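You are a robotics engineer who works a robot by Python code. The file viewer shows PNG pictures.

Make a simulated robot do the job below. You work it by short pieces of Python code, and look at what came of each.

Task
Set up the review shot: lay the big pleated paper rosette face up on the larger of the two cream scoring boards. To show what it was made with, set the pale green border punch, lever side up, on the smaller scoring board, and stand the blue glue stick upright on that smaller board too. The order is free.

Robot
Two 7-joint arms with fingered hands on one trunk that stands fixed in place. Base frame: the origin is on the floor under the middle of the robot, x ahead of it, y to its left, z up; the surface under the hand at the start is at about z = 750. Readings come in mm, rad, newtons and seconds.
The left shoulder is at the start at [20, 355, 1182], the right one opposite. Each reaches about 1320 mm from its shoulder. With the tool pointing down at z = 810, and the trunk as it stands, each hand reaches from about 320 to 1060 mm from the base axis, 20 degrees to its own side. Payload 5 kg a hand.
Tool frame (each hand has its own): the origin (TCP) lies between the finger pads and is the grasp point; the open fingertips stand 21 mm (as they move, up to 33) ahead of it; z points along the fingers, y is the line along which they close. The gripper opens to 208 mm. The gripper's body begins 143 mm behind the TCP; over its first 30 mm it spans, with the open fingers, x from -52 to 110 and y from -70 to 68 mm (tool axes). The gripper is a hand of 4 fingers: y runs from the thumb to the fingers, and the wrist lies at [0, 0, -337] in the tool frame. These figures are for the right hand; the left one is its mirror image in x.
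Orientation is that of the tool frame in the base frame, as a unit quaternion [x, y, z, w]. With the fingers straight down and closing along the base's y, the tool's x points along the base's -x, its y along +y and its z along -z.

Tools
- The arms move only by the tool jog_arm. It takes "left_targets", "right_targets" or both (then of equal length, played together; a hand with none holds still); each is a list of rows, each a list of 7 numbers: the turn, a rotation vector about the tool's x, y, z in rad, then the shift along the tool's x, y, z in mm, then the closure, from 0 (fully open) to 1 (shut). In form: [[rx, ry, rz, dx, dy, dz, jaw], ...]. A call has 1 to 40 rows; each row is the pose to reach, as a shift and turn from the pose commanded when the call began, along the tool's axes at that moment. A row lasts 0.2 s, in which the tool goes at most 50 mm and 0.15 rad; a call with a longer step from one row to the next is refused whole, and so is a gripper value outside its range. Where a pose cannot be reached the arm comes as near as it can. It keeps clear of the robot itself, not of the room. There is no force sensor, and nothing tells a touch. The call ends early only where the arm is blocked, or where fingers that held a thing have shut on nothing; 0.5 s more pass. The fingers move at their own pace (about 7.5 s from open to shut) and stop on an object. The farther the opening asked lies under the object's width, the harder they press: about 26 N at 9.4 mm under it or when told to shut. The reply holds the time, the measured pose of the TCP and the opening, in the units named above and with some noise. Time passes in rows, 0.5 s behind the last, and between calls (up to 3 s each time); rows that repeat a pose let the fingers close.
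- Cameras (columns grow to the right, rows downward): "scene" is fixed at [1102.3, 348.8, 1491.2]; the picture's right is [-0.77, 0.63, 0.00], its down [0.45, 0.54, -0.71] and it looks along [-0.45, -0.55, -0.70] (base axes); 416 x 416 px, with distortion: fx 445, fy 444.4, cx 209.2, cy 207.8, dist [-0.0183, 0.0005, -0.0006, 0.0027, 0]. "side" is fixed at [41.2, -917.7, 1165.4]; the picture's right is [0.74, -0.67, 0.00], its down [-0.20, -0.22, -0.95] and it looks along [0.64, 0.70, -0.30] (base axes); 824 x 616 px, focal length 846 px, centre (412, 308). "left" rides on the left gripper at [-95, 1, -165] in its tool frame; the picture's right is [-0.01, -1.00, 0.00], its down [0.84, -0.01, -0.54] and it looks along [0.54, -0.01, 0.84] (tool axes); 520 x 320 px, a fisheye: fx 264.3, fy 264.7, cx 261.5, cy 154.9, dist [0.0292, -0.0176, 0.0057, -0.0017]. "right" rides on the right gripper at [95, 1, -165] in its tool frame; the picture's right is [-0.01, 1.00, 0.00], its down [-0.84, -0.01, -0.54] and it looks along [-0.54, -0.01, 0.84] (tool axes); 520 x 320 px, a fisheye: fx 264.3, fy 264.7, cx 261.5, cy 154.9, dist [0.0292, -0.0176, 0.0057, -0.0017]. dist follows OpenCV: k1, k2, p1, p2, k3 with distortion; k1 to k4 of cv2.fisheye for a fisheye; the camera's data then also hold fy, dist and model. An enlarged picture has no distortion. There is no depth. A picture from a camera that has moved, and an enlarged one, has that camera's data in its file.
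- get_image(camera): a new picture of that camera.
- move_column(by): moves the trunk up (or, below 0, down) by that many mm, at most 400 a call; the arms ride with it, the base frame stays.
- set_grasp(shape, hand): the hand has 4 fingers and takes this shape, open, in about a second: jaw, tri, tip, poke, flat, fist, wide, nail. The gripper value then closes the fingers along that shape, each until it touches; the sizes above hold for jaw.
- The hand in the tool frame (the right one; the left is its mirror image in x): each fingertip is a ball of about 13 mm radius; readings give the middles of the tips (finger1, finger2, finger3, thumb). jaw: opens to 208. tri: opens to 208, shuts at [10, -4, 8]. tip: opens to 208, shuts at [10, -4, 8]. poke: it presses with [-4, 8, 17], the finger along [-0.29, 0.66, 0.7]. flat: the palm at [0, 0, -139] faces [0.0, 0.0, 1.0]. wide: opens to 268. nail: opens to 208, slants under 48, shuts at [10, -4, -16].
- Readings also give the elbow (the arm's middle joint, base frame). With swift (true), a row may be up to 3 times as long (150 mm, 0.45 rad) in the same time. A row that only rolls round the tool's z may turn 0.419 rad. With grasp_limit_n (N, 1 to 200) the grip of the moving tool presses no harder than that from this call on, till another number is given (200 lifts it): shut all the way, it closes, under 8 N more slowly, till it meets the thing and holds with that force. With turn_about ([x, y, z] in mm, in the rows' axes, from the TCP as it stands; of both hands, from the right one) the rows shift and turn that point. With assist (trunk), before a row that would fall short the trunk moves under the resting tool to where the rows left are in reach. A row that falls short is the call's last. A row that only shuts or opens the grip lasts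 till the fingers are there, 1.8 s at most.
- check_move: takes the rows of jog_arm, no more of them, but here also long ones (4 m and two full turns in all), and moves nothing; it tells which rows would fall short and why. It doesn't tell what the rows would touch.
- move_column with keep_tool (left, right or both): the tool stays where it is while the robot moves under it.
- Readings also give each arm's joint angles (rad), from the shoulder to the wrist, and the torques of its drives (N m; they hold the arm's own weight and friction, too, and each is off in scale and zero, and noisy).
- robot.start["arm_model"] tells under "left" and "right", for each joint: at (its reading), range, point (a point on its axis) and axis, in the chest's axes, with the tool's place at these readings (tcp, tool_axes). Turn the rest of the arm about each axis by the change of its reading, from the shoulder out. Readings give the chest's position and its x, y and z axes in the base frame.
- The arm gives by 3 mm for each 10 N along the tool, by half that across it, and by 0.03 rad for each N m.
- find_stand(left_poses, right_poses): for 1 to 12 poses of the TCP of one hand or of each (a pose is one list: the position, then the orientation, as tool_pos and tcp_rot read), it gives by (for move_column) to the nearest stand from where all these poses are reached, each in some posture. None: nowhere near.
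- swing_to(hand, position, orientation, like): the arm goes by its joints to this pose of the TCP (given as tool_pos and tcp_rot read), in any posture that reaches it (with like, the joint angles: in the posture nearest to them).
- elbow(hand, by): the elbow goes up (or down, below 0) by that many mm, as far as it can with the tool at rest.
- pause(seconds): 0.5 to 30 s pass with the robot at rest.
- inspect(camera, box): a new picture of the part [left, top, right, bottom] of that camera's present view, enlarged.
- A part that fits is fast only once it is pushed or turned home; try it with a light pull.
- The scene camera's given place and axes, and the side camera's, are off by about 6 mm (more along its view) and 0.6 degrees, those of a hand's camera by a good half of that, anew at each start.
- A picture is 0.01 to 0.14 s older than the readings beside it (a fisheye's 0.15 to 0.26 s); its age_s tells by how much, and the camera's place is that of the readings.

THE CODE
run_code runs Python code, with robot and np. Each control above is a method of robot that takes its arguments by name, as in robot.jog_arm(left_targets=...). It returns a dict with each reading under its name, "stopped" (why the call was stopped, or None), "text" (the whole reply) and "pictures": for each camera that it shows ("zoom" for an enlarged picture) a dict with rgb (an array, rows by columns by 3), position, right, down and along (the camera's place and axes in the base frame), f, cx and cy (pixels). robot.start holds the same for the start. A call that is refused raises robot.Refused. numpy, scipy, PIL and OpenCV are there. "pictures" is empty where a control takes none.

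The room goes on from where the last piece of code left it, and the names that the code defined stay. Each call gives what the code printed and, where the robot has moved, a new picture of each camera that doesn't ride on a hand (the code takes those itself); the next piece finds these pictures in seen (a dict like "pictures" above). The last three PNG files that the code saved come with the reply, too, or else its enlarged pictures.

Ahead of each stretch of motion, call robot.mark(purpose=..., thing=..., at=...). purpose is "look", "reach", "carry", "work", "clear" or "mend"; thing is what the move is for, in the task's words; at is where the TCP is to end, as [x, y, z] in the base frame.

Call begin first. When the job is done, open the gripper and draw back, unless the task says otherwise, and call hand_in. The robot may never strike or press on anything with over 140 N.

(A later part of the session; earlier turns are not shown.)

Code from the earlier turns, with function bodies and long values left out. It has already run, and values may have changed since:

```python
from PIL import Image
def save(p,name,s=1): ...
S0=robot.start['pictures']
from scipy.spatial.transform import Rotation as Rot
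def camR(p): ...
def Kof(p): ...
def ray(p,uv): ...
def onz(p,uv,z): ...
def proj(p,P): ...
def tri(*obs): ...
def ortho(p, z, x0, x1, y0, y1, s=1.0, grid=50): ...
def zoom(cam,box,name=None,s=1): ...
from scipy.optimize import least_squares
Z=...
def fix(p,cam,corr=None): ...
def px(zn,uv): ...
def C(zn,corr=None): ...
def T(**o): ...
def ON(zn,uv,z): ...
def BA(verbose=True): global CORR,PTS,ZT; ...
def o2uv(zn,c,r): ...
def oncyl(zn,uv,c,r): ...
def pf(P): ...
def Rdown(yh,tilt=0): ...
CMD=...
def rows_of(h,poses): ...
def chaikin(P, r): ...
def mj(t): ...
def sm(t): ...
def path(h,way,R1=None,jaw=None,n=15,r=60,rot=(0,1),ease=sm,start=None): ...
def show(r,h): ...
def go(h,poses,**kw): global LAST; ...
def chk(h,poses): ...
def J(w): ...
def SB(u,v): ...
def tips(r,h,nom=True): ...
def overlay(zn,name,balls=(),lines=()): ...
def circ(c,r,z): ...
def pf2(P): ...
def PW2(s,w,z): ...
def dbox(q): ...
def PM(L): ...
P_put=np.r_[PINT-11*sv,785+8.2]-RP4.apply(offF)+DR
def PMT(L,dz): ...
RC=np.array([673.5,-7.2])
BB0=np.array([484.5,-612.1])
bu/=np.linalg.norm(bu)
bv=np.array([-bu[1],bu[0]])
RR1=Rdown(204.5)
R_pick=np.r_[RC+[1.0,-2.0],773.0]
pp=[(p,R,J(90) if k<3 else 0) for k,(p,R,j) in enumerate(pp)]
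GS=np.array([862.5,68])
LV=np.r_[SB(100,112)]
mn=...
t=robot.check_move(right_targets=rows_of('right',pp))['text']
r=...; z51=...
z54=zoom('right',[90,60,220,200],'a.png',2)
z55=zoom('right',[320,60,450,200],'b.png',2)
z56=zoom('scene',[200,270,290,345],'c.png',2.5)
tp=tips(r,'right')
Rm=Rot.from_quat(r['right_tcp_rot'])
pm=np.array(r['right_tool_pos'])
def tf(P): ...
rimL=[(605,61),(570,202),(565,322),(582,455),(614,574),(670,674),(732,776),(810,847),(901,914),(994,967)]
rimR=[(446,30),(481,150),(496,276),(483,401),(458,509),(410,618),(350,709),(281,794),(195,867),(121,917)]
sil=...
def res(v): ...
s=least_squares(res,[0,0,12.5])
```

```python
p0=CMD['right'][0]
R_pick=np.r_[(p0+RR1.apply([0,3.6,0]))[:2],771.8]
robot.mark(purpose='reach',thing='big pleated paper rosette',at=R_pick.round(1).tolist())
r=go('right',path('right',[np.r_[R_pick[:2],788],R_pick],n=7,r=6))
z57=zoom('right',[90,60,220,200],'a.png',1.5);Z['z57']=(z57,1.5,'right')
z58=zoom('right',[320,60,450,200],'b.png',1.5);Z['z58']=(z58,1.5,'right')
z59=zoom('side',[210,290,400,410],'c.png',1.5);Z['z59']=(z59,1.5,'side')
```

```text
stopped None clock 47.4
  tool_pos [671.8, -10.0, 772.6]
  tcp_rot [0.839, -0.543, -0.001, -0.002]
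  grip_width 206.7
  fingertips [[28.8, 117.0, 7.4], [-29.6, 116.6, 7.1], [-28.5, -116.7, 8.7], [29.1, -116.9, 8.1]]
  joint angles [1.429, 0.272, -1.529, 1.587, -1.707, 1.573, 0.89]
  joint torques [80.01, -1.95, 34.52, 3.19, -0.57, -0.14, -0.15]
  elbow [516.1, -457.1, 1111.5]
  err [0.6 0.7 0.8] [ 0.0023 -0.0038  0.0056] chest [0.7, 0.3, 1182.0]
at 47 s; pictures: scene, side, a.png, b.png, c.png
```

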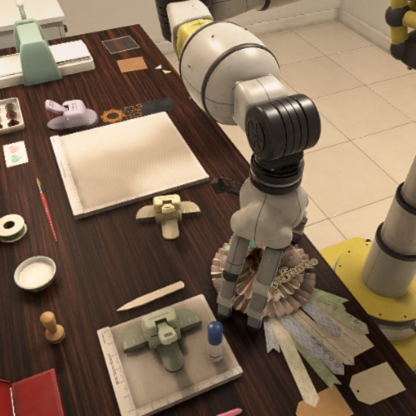

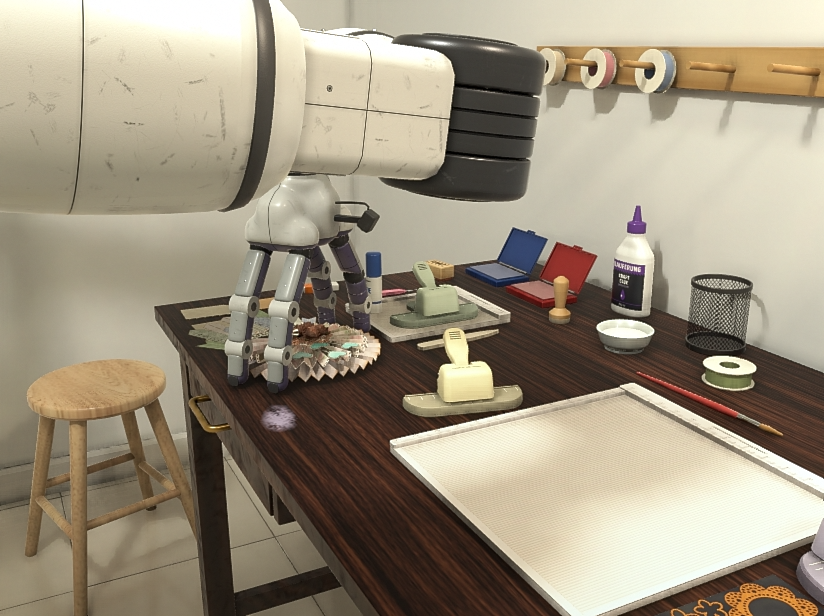

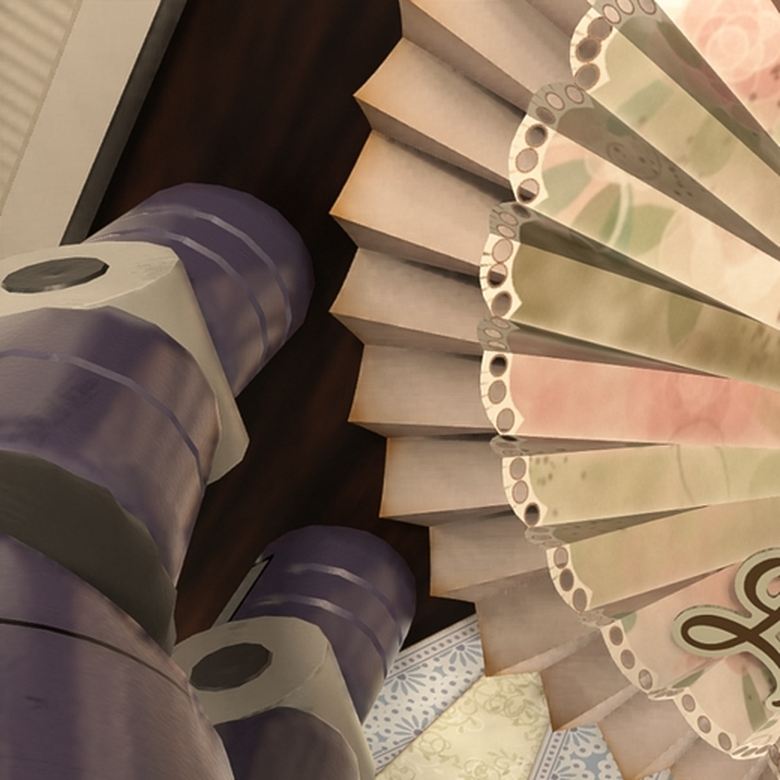

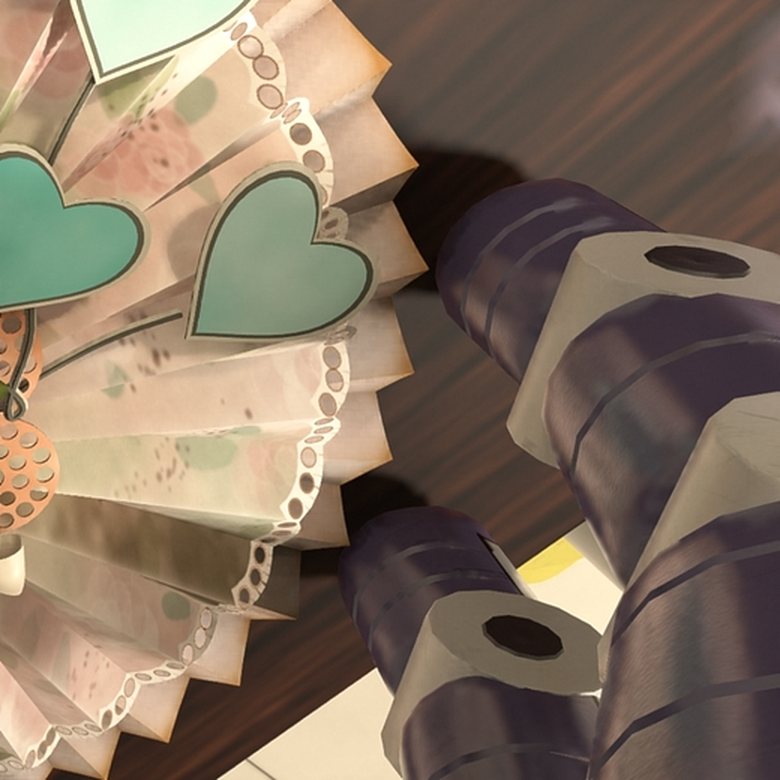

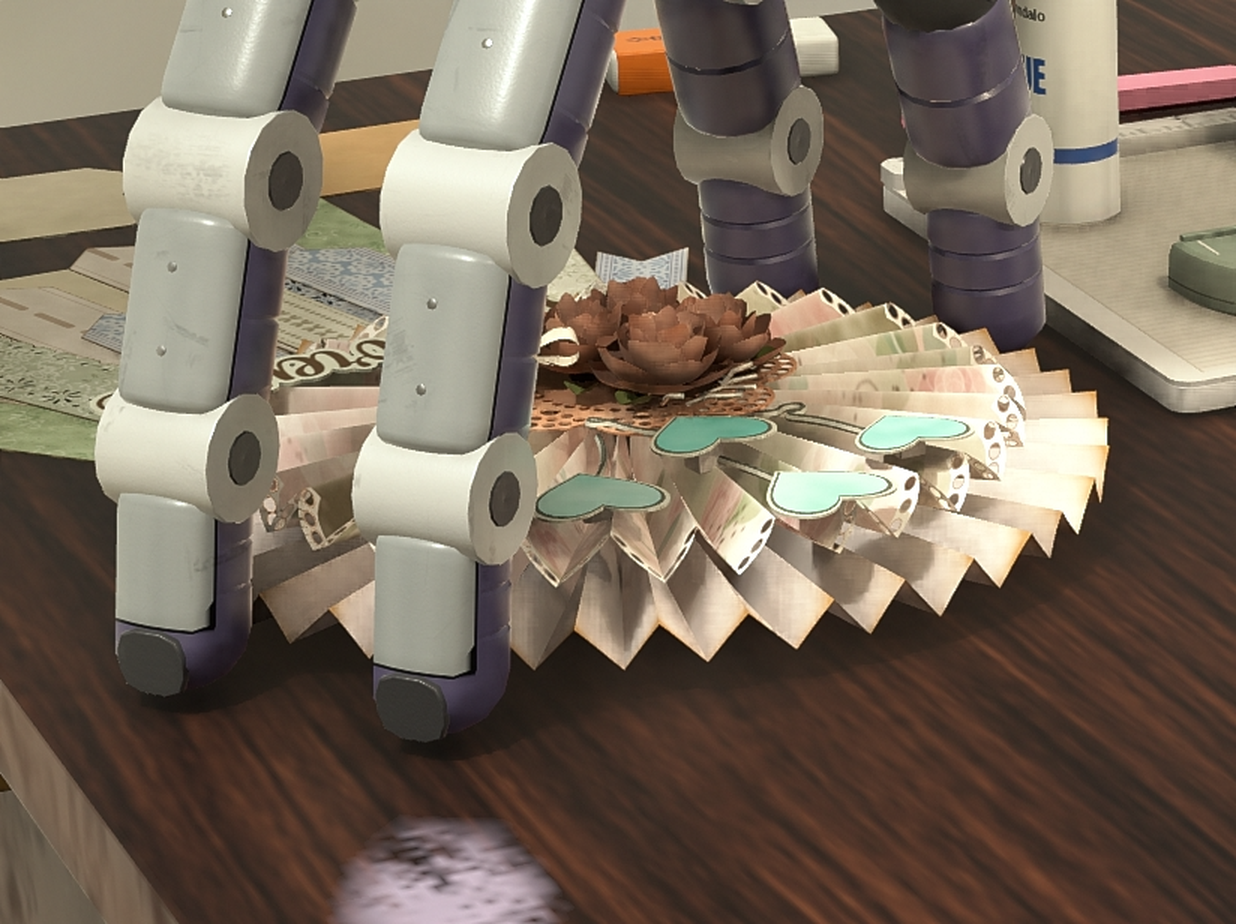

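```python
robot.mark(purpose='reach',thing='big pleated paper rosette',at=R_pick.round(1).tolist())
r=go('right',[(R_pick,RR1,J(186))],grasp_limit_n=6);rpick=r
z57=zoom('right',[90,60,220,200],'a.png',1.5);Z['z57']=(z57,1.5,'right')
z58=zoom('right',[320,60,450,200],'b.png',1.5);Z['z58']=(z58,1.5,'right')
z59=zoom('side',[210,290,400,410],'c.png',1.5);Z['z59']=(z59,1.5,'side')
```

```text
stopped None clock 48.4
  tool_pos [671.7, -10.0, 772.8]
  tcp_rot [0.839, -0.543, -0.001, -0.002]
  grip_width 197.4
  fingertips [[29.0, 109.2, 8.6], [-29.3, 108.7, 9.0], [-28.9, -112.1, 9.1], [30.2, -112.6, 9.1]]
  joint angles [1.429, 0.272, -1.529, 1.59, -1.707, 1.573, 0.89]
  joint torques [79.81, -2.37, 35.5, 2.23, -0.3, -0.12, -0.11]
  elbow [516.1, -457.1, 1111.5]
  err [0.5 0.7 1. ] [ 0.0023 -0.0038  0.0056] chest [0.6, 0.3, 1182.0]
at 48 s; pictures: scene, side, a.png, b.png, c.png
```

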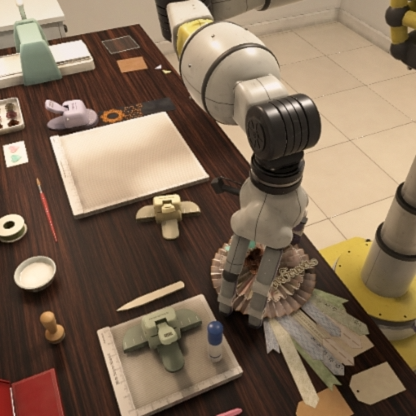

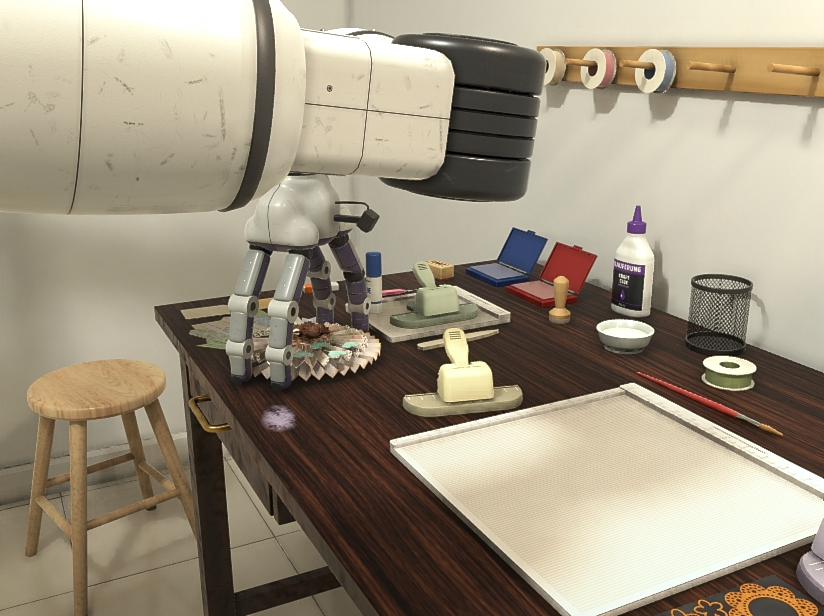

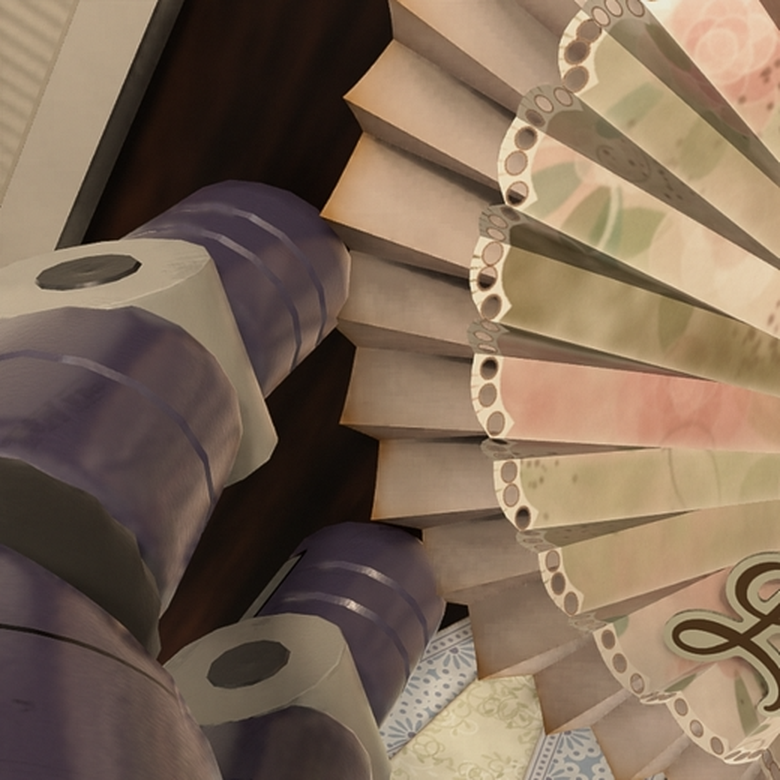

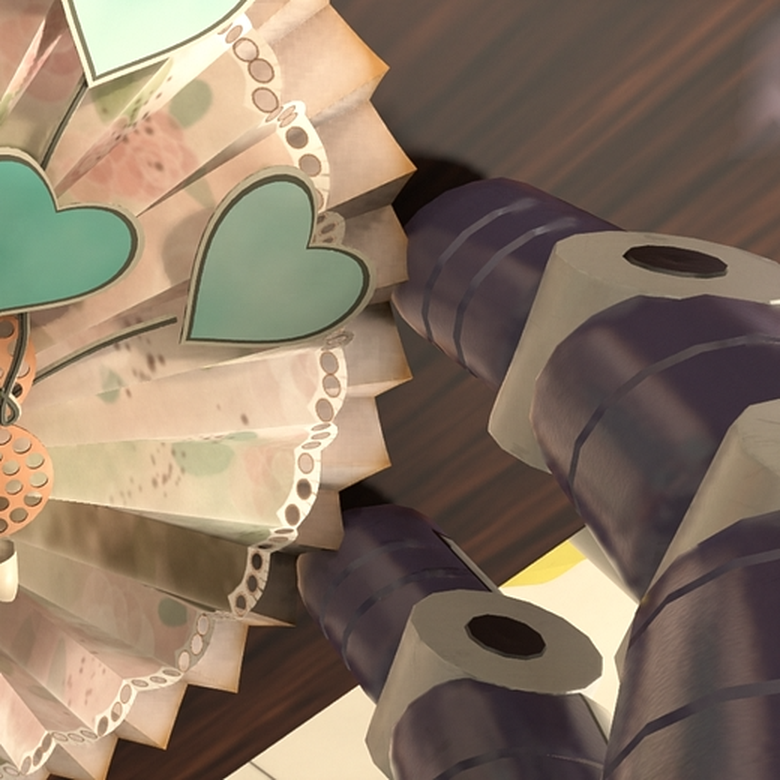

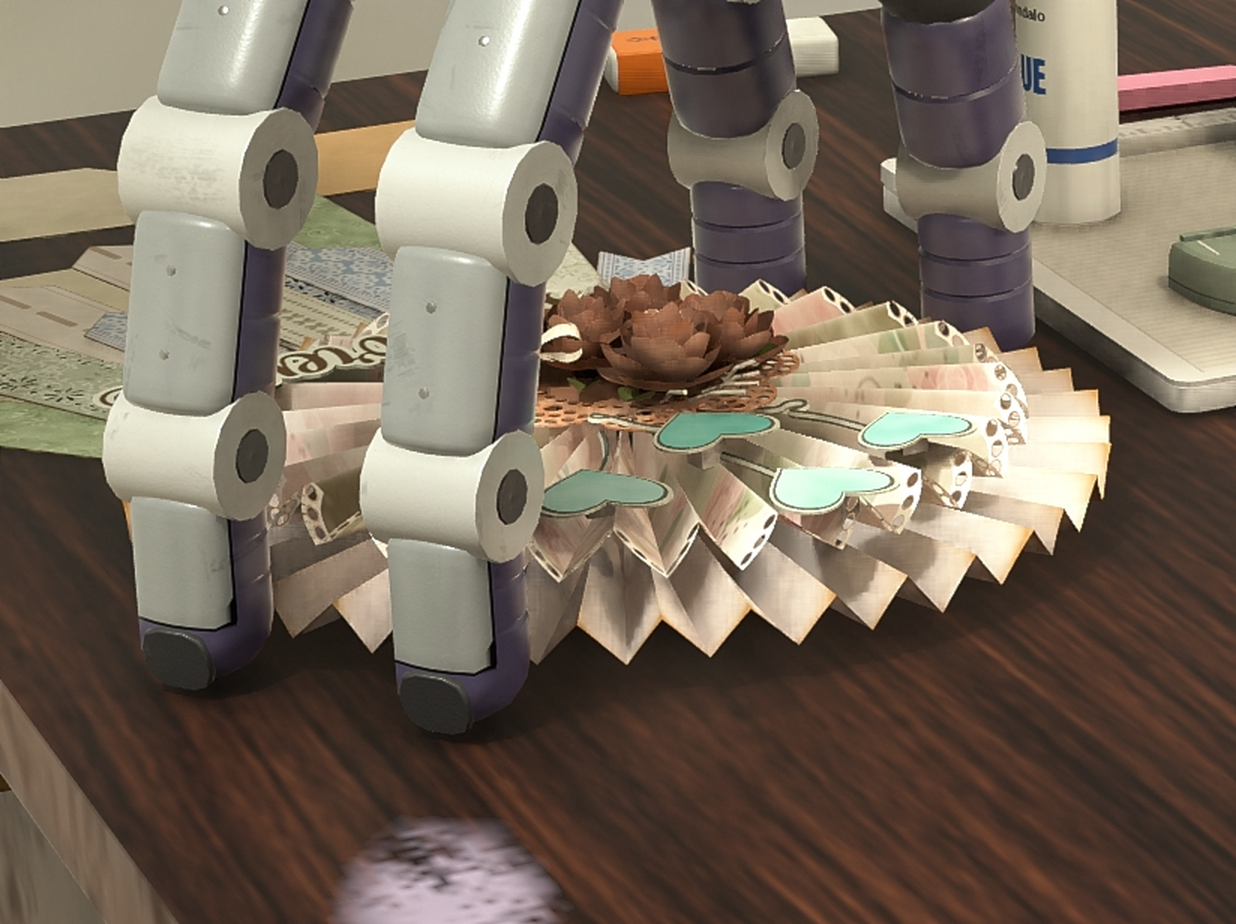

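```python
DD=68;RR2=Rdown(204.5+DD)
def BB(u,v): return BB0+u*bu+v*bv
RT=BB(197,160)
R_put=np.r_[RT+(R_pick[:2]-RC),771.8+8.6]
print(R_put)
robot.mark(purpose='carry',thing='big pleated paper rosette',at=R_put.round(1).tolist())
r=go('right',path('right',[R_pick+[0,0,45]],n=7))
z60=zoom('side',[150,250,400,420],'a.png',1.5)
z61=zoom('scene',[196,196,416,416],'b.png',2)
z62=zoom('right',[320,60,450,200],'c.png',1.5)
```

```text
[ 715.43712645 -515.48943578  780.4       ]
stopped None clock 50.1
  tool_pos [672.4, -10.9, 818.0]
  tcp_rot [0.839, -0.543, -0.001, -0.002]
  grip_width 196.9
  fingertips [[29.0, 109.2, 8.6], [-29.3, 108.7, 9.0], [-28.9, -112.1, 9.1], [30.6, -111.3, 8.6]]
  joint angles [1.473, 0.272, -1.496, 1.595, -1.663, 1.616, 0.895]
  joint torques [80.27, -0.9, 33.67, 2.01, -0.3, -0.07, -0.12]
  elbow [519.9, -456.1, 1135.1]
  err [ 1.2 -0.2  1.2] [ 0.0023 -0.0038  0.0056] chest [0.6, 0.4, 1182.0]
at 50 s; pictures: scene, side, a.png, b.png, c.png
```

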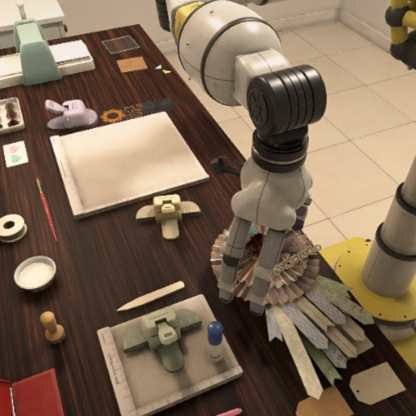

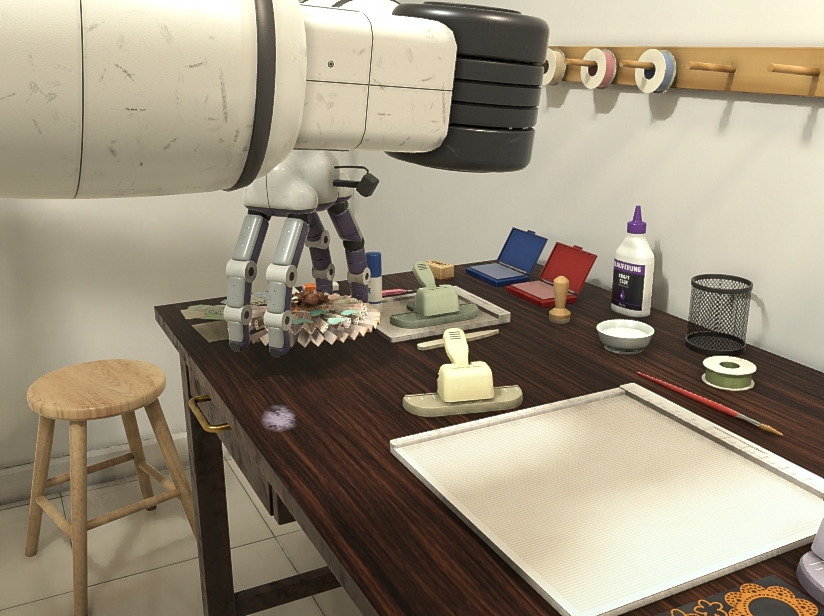

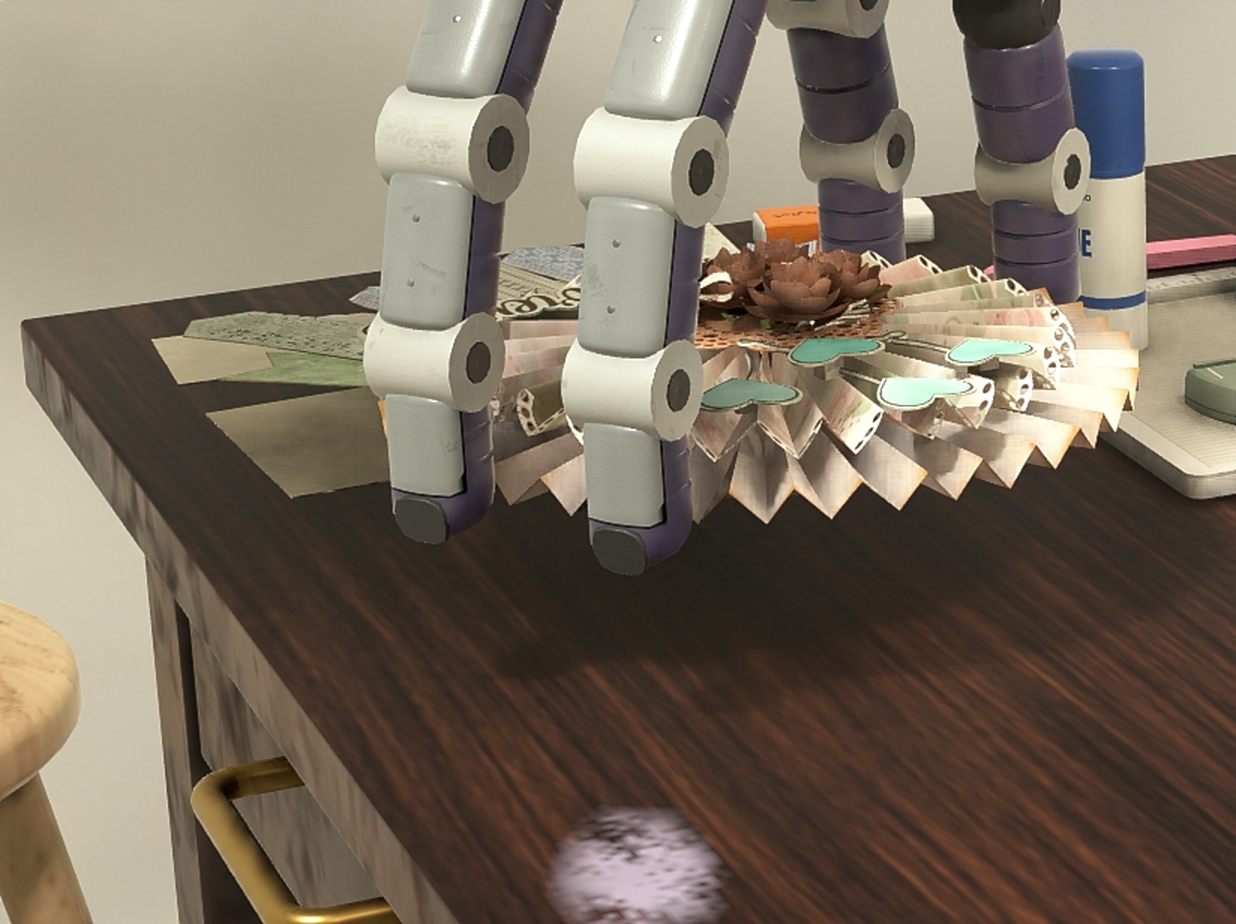

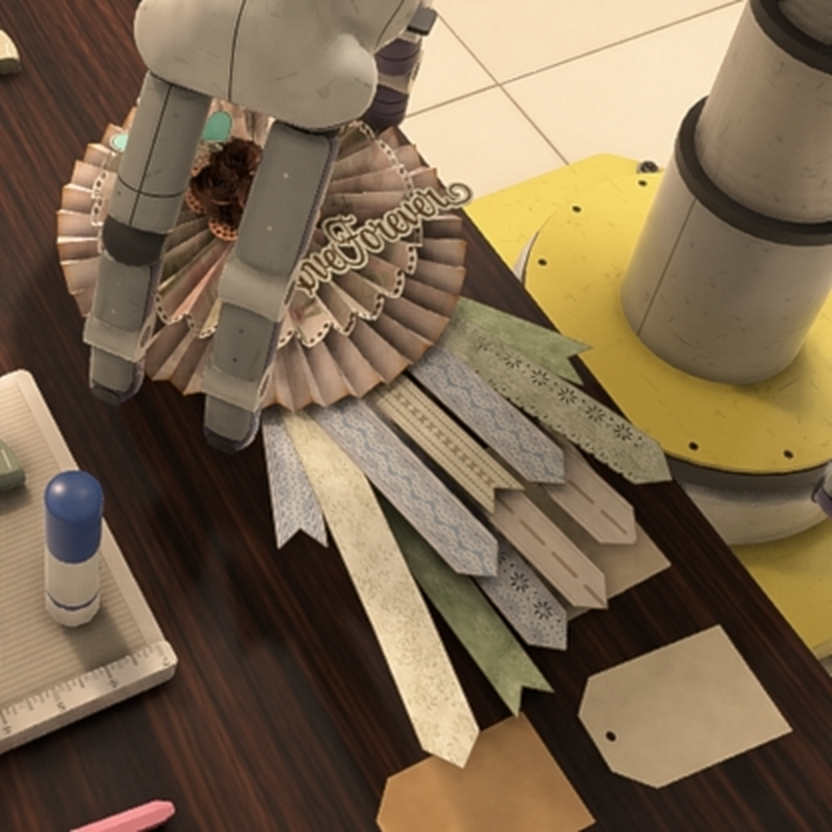

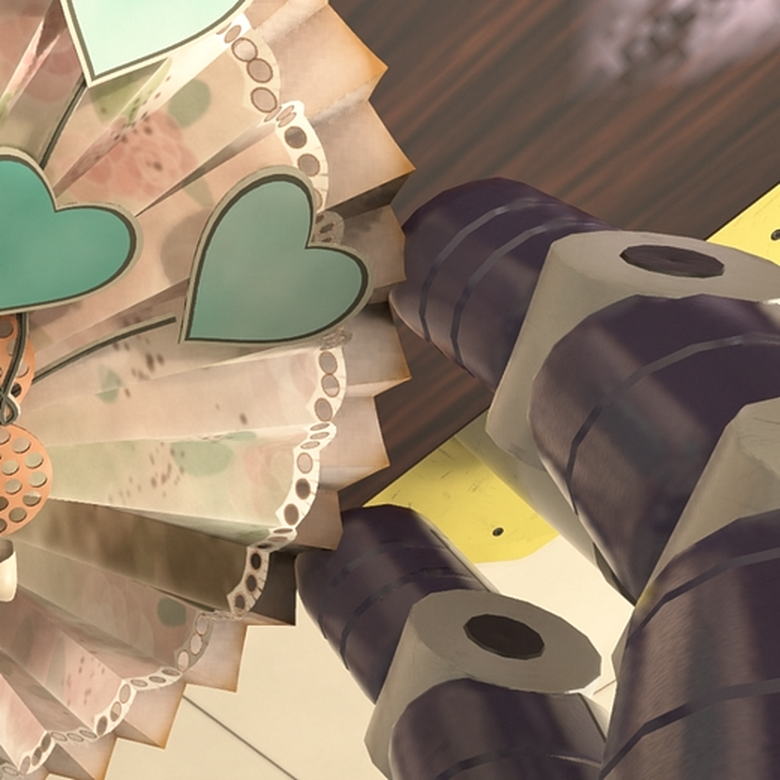

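```python
DD=63;RR2=Rdown(204.5+DD);RT=BB(199,141)
R_put=np.r_[RT+(R_pick[:2]-RC),771.8+8.6]
p0=CMD['right'][0];hov=R_put+np.r_[-8*bu,26]
pp=path('right',[np.r_[p0[:2],920],np.r_[R_put[:2]-22*bu,920],hov],RR2,n=26,r=[(70,90),(110,80)],rot=(.15,.85))
t=robot.check_move(right_targets=rows_of('right',pp))['text'];print(t)
if t.startswith('every'):
    robot.mark(purpose='carry',thing='big pleated paper rosette',at=R_put.round(1).tolist())
    r=go('right',pp)
    z63=zoom('side',[380,330,824,616],'a.png',1.5)
    z64=zoom('scene',[40,60,230,230],'b.png',2.5)
    z65=robot.get_image(camera='right')['pictures']['right'];save(z65,'c.png',2)
```

```text
every row is in reach
right fingertips at the last pose, as now bent (base frame): [[728.0, -642.0, 797.0], [670.0, -639.0, 797.0], [680.0, -418.0, 798.0], [739.0, -422.0, 798.0]]
stopped None clock 55.6
  tool_pos [703.7, -531.1, 805.5]
  tcp_rot [1.0, -0.024, -0.002, 0.0]
  grip_width 195.6
  fingertips [[29.0, 109.2, 8.6], [-29.3, 108.7, 9.0], [-28.9, -112.1, 9.1], [30.0, -112.6, 8.7]]
  joint angles [1.405, 1.049, -1.424, 1.684, -1.649, 1.583, -0.894]
  joint torques [66.77, 9.14, 34.02, 1.25, -0.11, -0.19, -0.15]
  elbow [302.6, -776.1, 1140.6]
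  err [-0.8  1.  -0.9] [-0.0001 -0.004   0.0044] chest [0.2, -0.1, 1183.6]
at 56 s; pictures: scene, side, a.png, b.png, c.png
```

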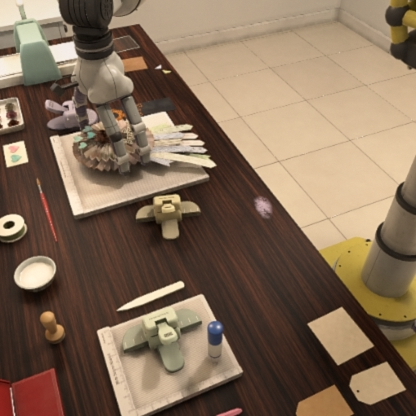

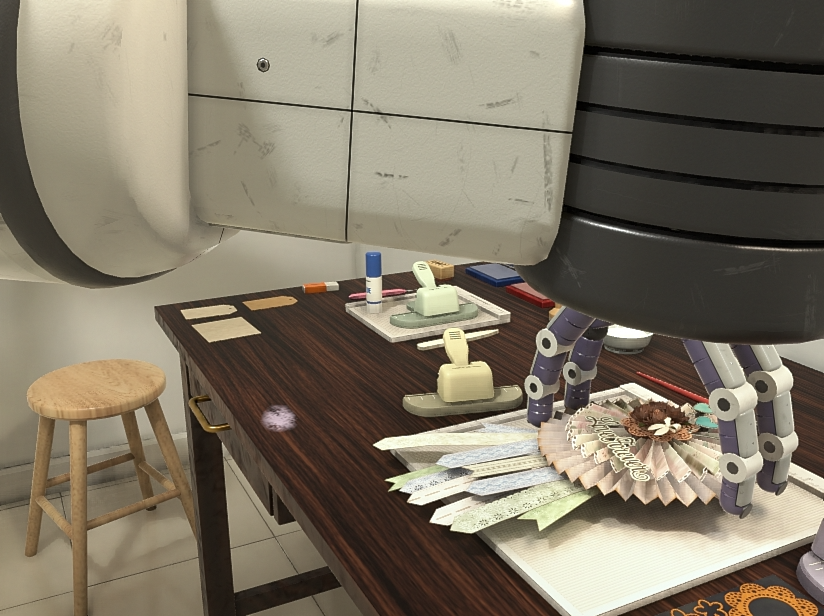

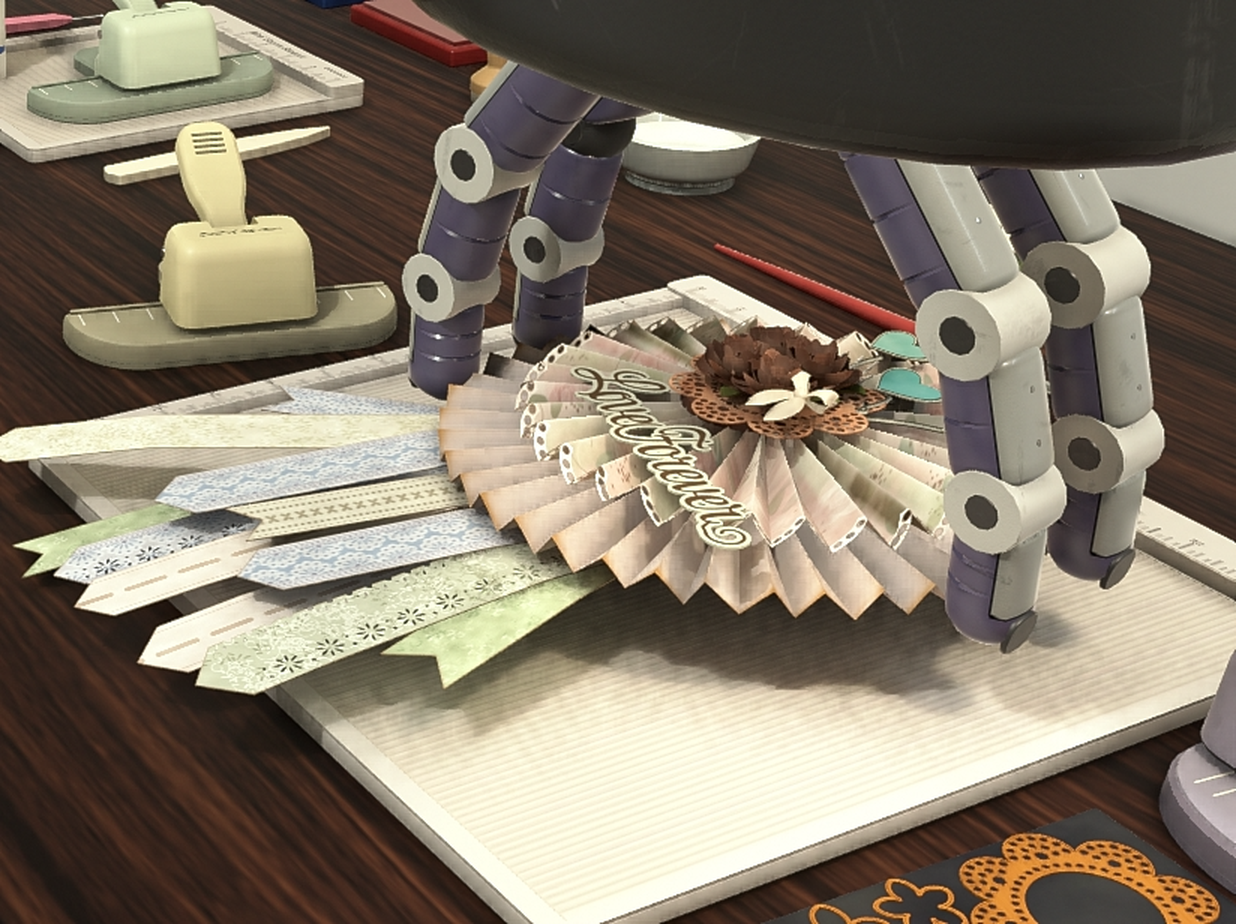

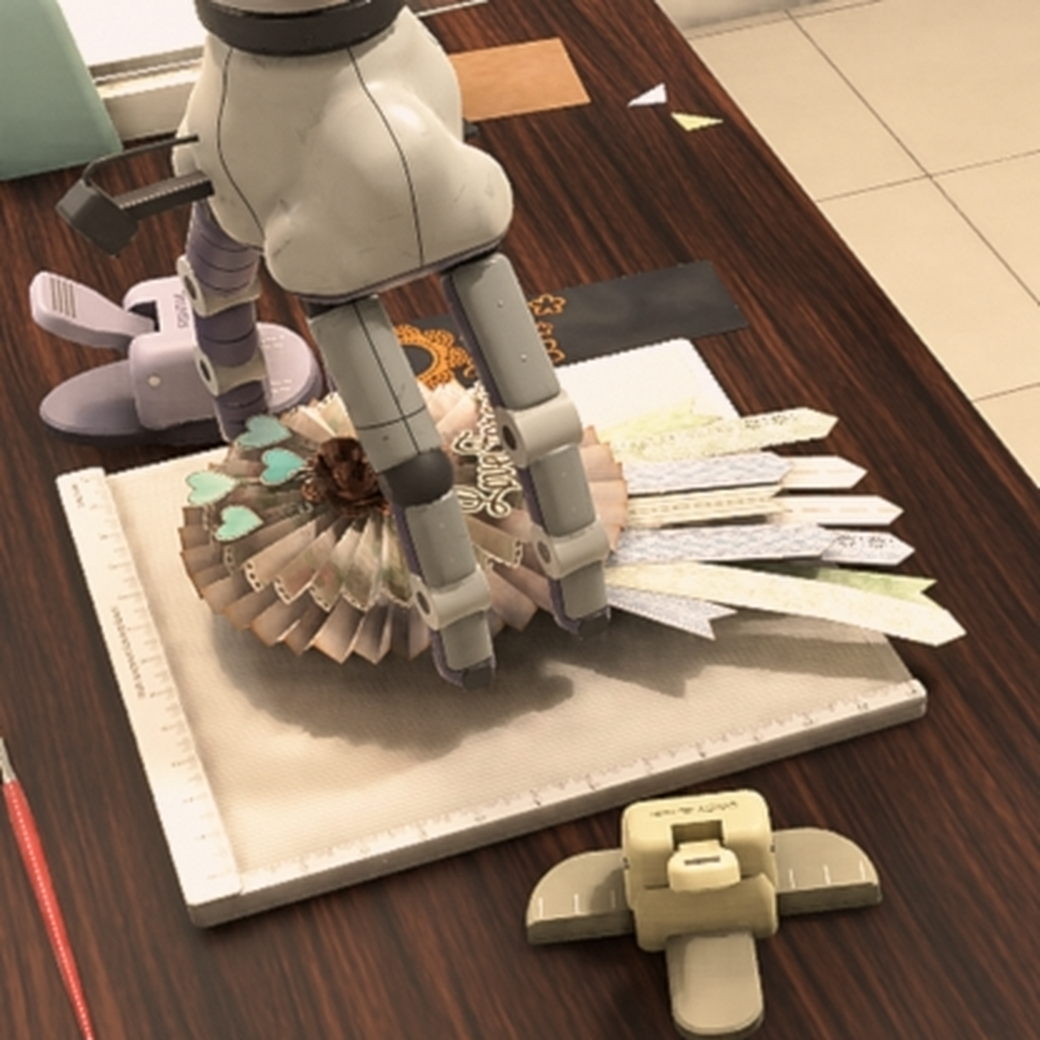

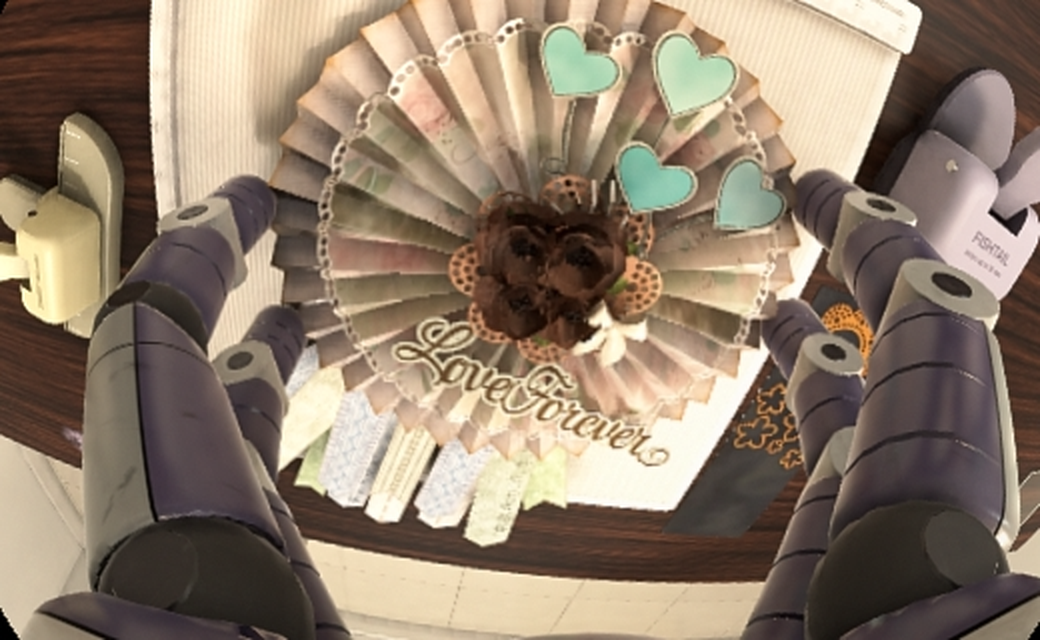

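```python
Z['z63']=(z63,1.5,'side');Z['z64']=(z64,2.5,'scene')
dz=r['right_tool_pos'][2]-772.8
pts=[(178,528),(181,556),(193,582),(213,613),(250,633),(284,645),(623,470),(628,500),(612,447)]
P1=np.array([ON('z64',a,766+dz) for a in pts])
P2=np.array([ON('z63',a,766+dz) for a in [(447,385),(440,405),(439,427),(447,450),(462,472),(485,494),(516,515),(555,536),(600,556),(652,571),(707,583),(766,592),(824,595),(882,594)]])
for P in(P1,P2,np.r_[P1,P2]):
    s=least_squares(lambda v:np.hypot(P[:,0]-v[0],P[:,1]-v[1])-104.6,[705,-530]);print(s.x.round(1),((s.x-BB0)@bu).round(1),((s.x-BB0)@bv).round(1),np.abs(s.fun).max().round(1))
print('curl',T(z63=(730,538),z64=(487,385)))
for a in[(243,892),(106,476)]:
    P=ON('z64',a,759.5)[:2];print(((P-BB0)@bu).round(1),((P-BB0)@bv).round(1))
```

```text
[ 706.7 -523.8] 189.7 145.6 1.5
[ 708. -524.] 190.9 145.8 1.9
[ 707.4 -523.9] 190.3 145.8 2.1
curl (array([ 628.3, -571.5,  810.3]), [2.5, 2.5])
312.1 322.8
313.1 1.7
at 56 s; pictures: none, as the robot has not moved
```

```python
R_put[2]=781.8
robot.mark(purpose='carry',thing='big pleated paper rosette',at=R_put.round(1).tolist())
r=go('right',path('right',[R_put+[0,0,7],R_put],n=7,r=6))
RH=np.array([640,-570,1000.])
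robot.mark(purpose='clear',thing='big pleated paper rosette',at=RH.tolist())
r=go('right',[(R_put,RR2,0)])
z66=robot.get_image(camera='right')['pictures']['right'];save(z66,'c.png',2)
if r['right_grip_width']>204:
    r=go('right',path('right',[R_put+[0,0,150],RH],n=15,r=[(70,70)],ease=mj))
z67=zoom('side',[370,330,824,616],'a.png',1.5);Z['z67']=(z67,1.5,'side')
z68=zoom('scene',[40,80,230,230],'b.png',2.5);Z['z68']=(z68,2.5,'scene')
```

```text
stopped None clock 57.4
  tool_pos [711.3, -533.7, 781.2]
  tcp_rot [1.0, -0.024, -0.001, -0.001]
  grip_width 195.5
  fingertips [[29.0, 109.2, 8.6], [-29.3, 108.7, 9.0], [-28.9, -112.1, 9.1], [30.0, -112.6, 8.7]]
  joint angles [1.377, 1.038, -1.431, 1.658, -1.669, 1.548, -0.908]
  joint torques [68.58, 9.19, 34.03, 2.26, -0.28, -0.14, -0.3]
  elbow [306.0, -776.2, 1132.5]
  err [-0.9  0.6 -0.6] [ 0.002  -0.002   0.0044] chest [0.1, -0.2, 1183.7]
stopped None clock 58.5
  tool_pos [711.4, -533.7, 781.4]
  tcp_rot [1.0, -0.024, -0.001, -0.001]
  grip_width 206.6
  fingertips [[28.9, 117.0, 8.0], [-29.2, 116.8, 8.0], [-29.9, -116.6, 8.8], [30.4, -117.0, 8.3]]
  joint angles [1.377, 1.038, -1.431, 1.658, -1.669, 1.55, -0.908]
  joint torques [67.28, 7.64, 33.93, 2.1, -0.17, -0.1, -0.31]
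  elbow [306.0, -776.2, 1132.5]
  err [-0.8  0.6 -0.4] [ 0.002  -0.002   0.0044] chest [0.1, -0.1, 1183.6]
stopped None clock 61.8
  tool_pos [638.4, -570.0, 1000.3]
  tcp_rot [1.0, -0.024, 0.0, -0.002]
  grip_width 206.5
  fingertips [[28.9, 117.0, 8.0], [-29.2, 116.8, 8.0], [-29.9, -116.6, 8.8], [30.4, -117.0, 8.3]]
  joint angles [1.618, 1.164, -1.319, 1.785, -1.485, 1.852, -0.887]
  joint torques [59.1, -3.58, 32.5, -4.53, -0.27, -0.07, -0.19]
  elbow [255.9, -810.6, 1203.0]
  err [-1.6  0.   0.3] [ 0.004  -0.0001  0.0044] chest [0.1, 0.4, 1183.0]
at 62 s; pictures: scene, side, c.png, a.png, b.png
```

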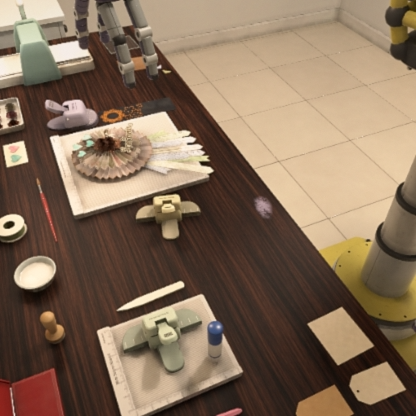

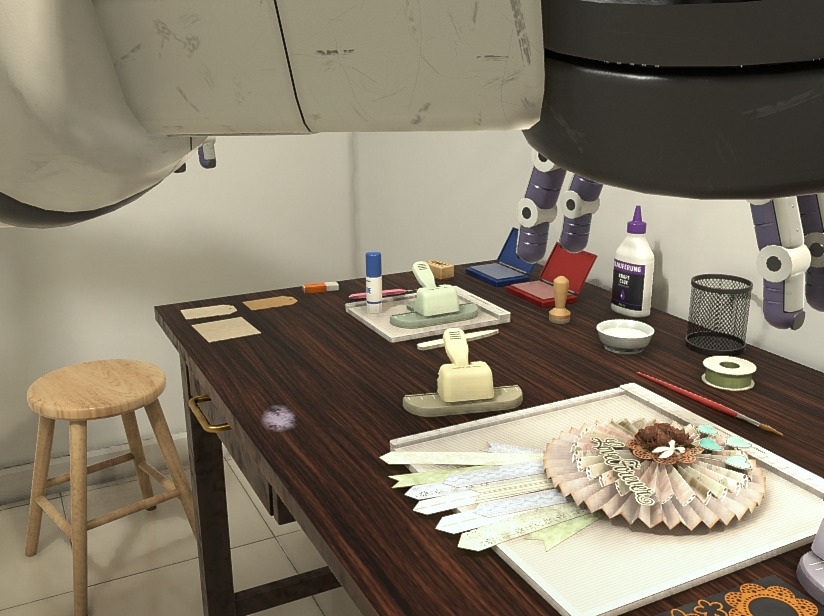

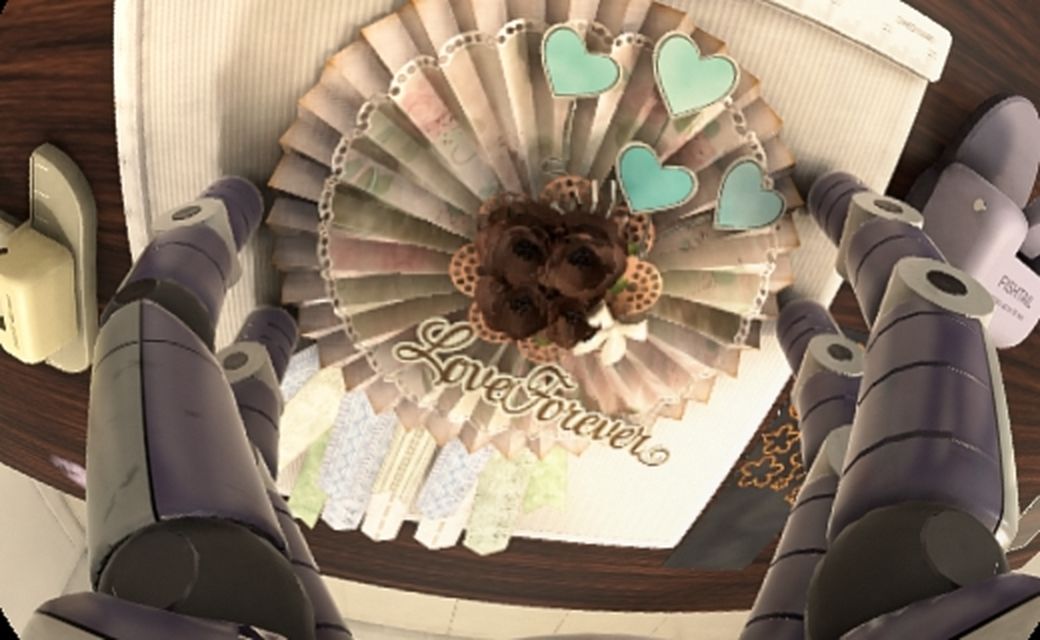

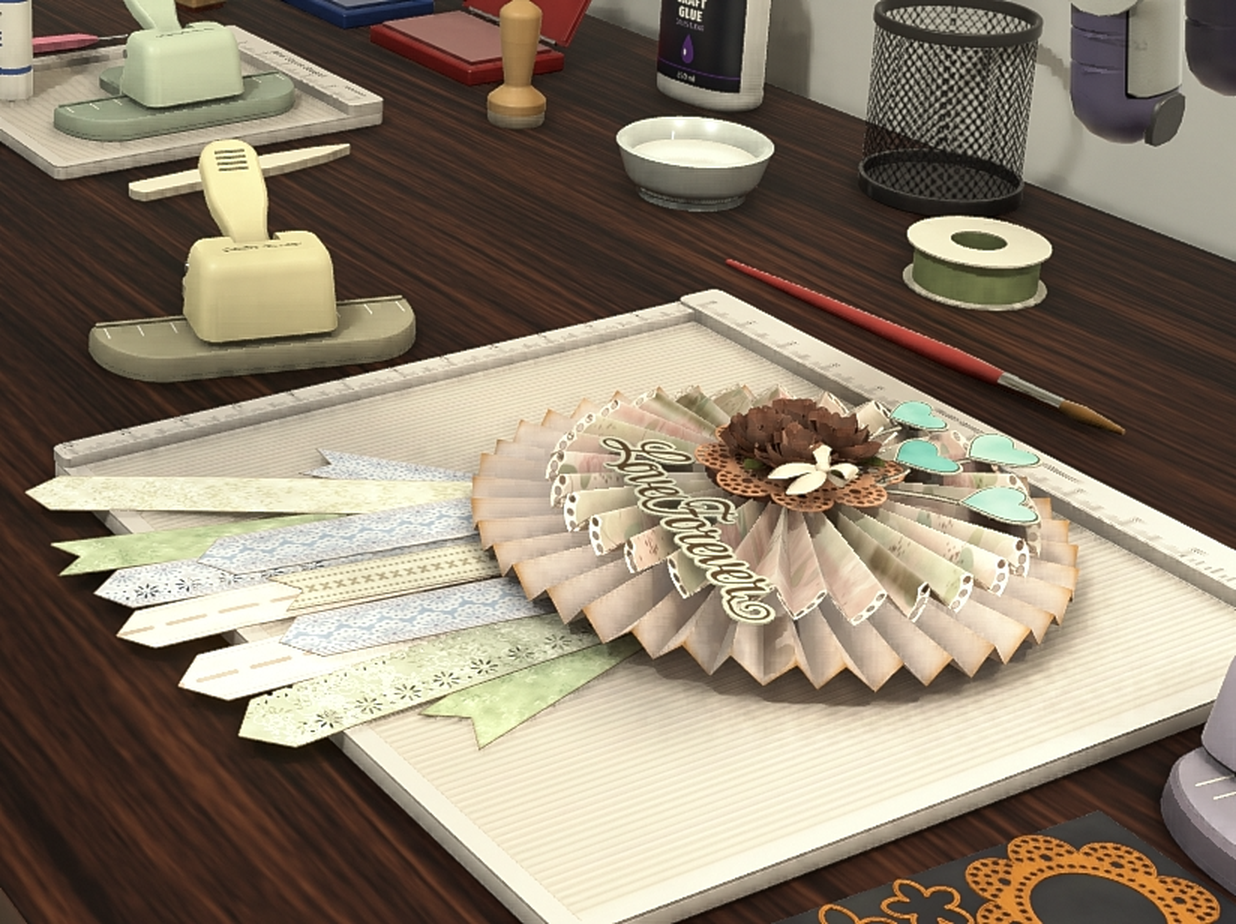

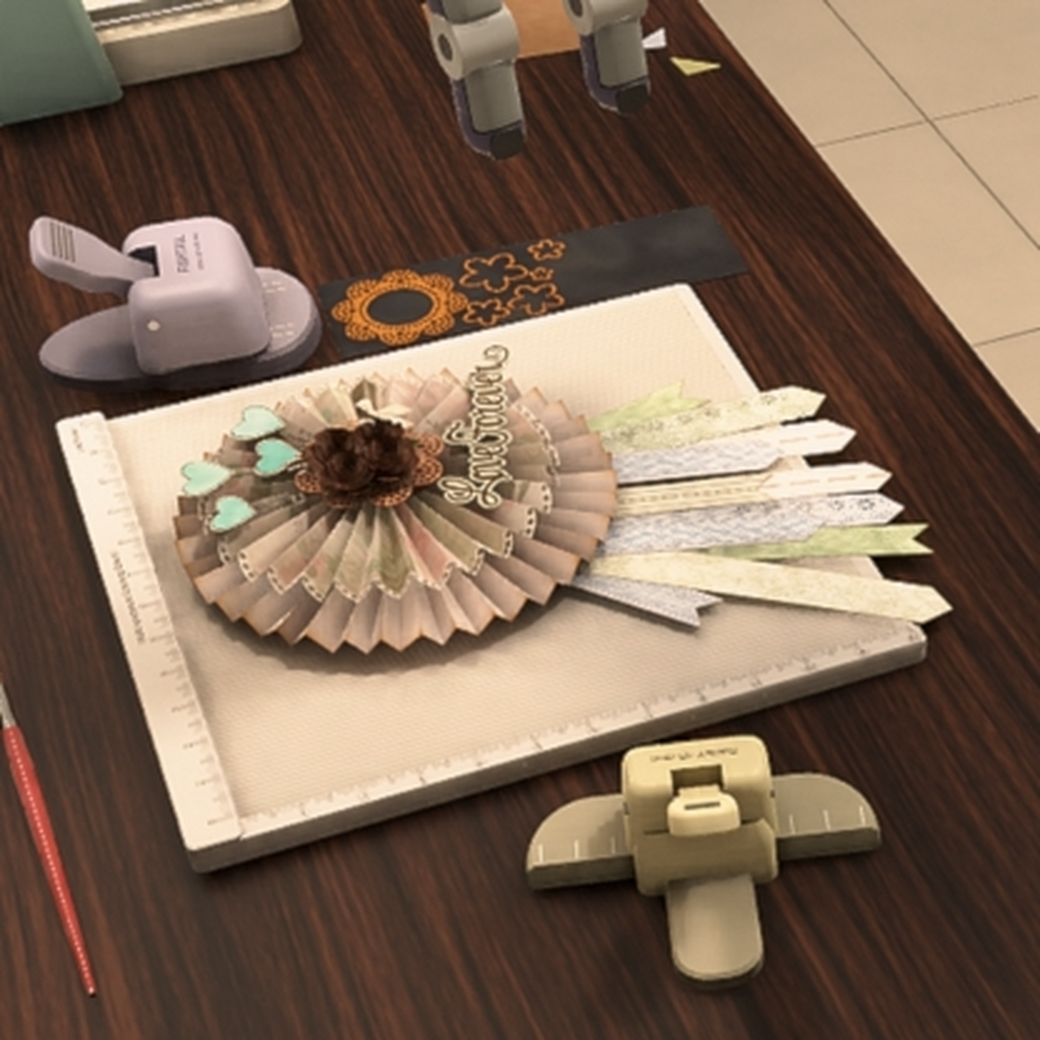

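```python
for a,b in[((25,492),(953,606)),((51,544),(933,550)),((94,592),(904,509)),((116,636),(893,476)),((178,686),(857,430)),((238,736),(826,396))]:
    P,e=T(z67=a,z68=b);print(P,e,'u',((P[:2]-BB0)@bu).round(1))
z69=zoom('scene',[90,266,250,416],'a.png',2)
z70=zoom('side',[335,235,535,360],'b.png',1.2)
n=robot.get_image(camera='scene')['pictures']['scene']
d=np.abs(n['rgb'].astype(float)-S0['scene']['rgb']).clip(0,85)*3
Image.fromarray(d.astype(np.uint8)).resize((832,832)).save('c.png')
```

```text
[ 546.8 -313.5  759.7] [0.4, 0.4] u -21.6
[ 527.7 -350.8  759.8] [0.7, 0.7] u -29.8
[ 517.6 -385.2  758.5] [0.7, 0.7] u -30.1
[ 504.6 -410.4  757.4] [0.5, 0.5] u -35.8
[ 496.4 -449.3  759.5] [0.7, 0.7] u -33.0
[ 490.6 -482.4  759.3] [0.8, 0.8] u -29.6
at 62 s; pictures: a.png, b.png, c.png
```

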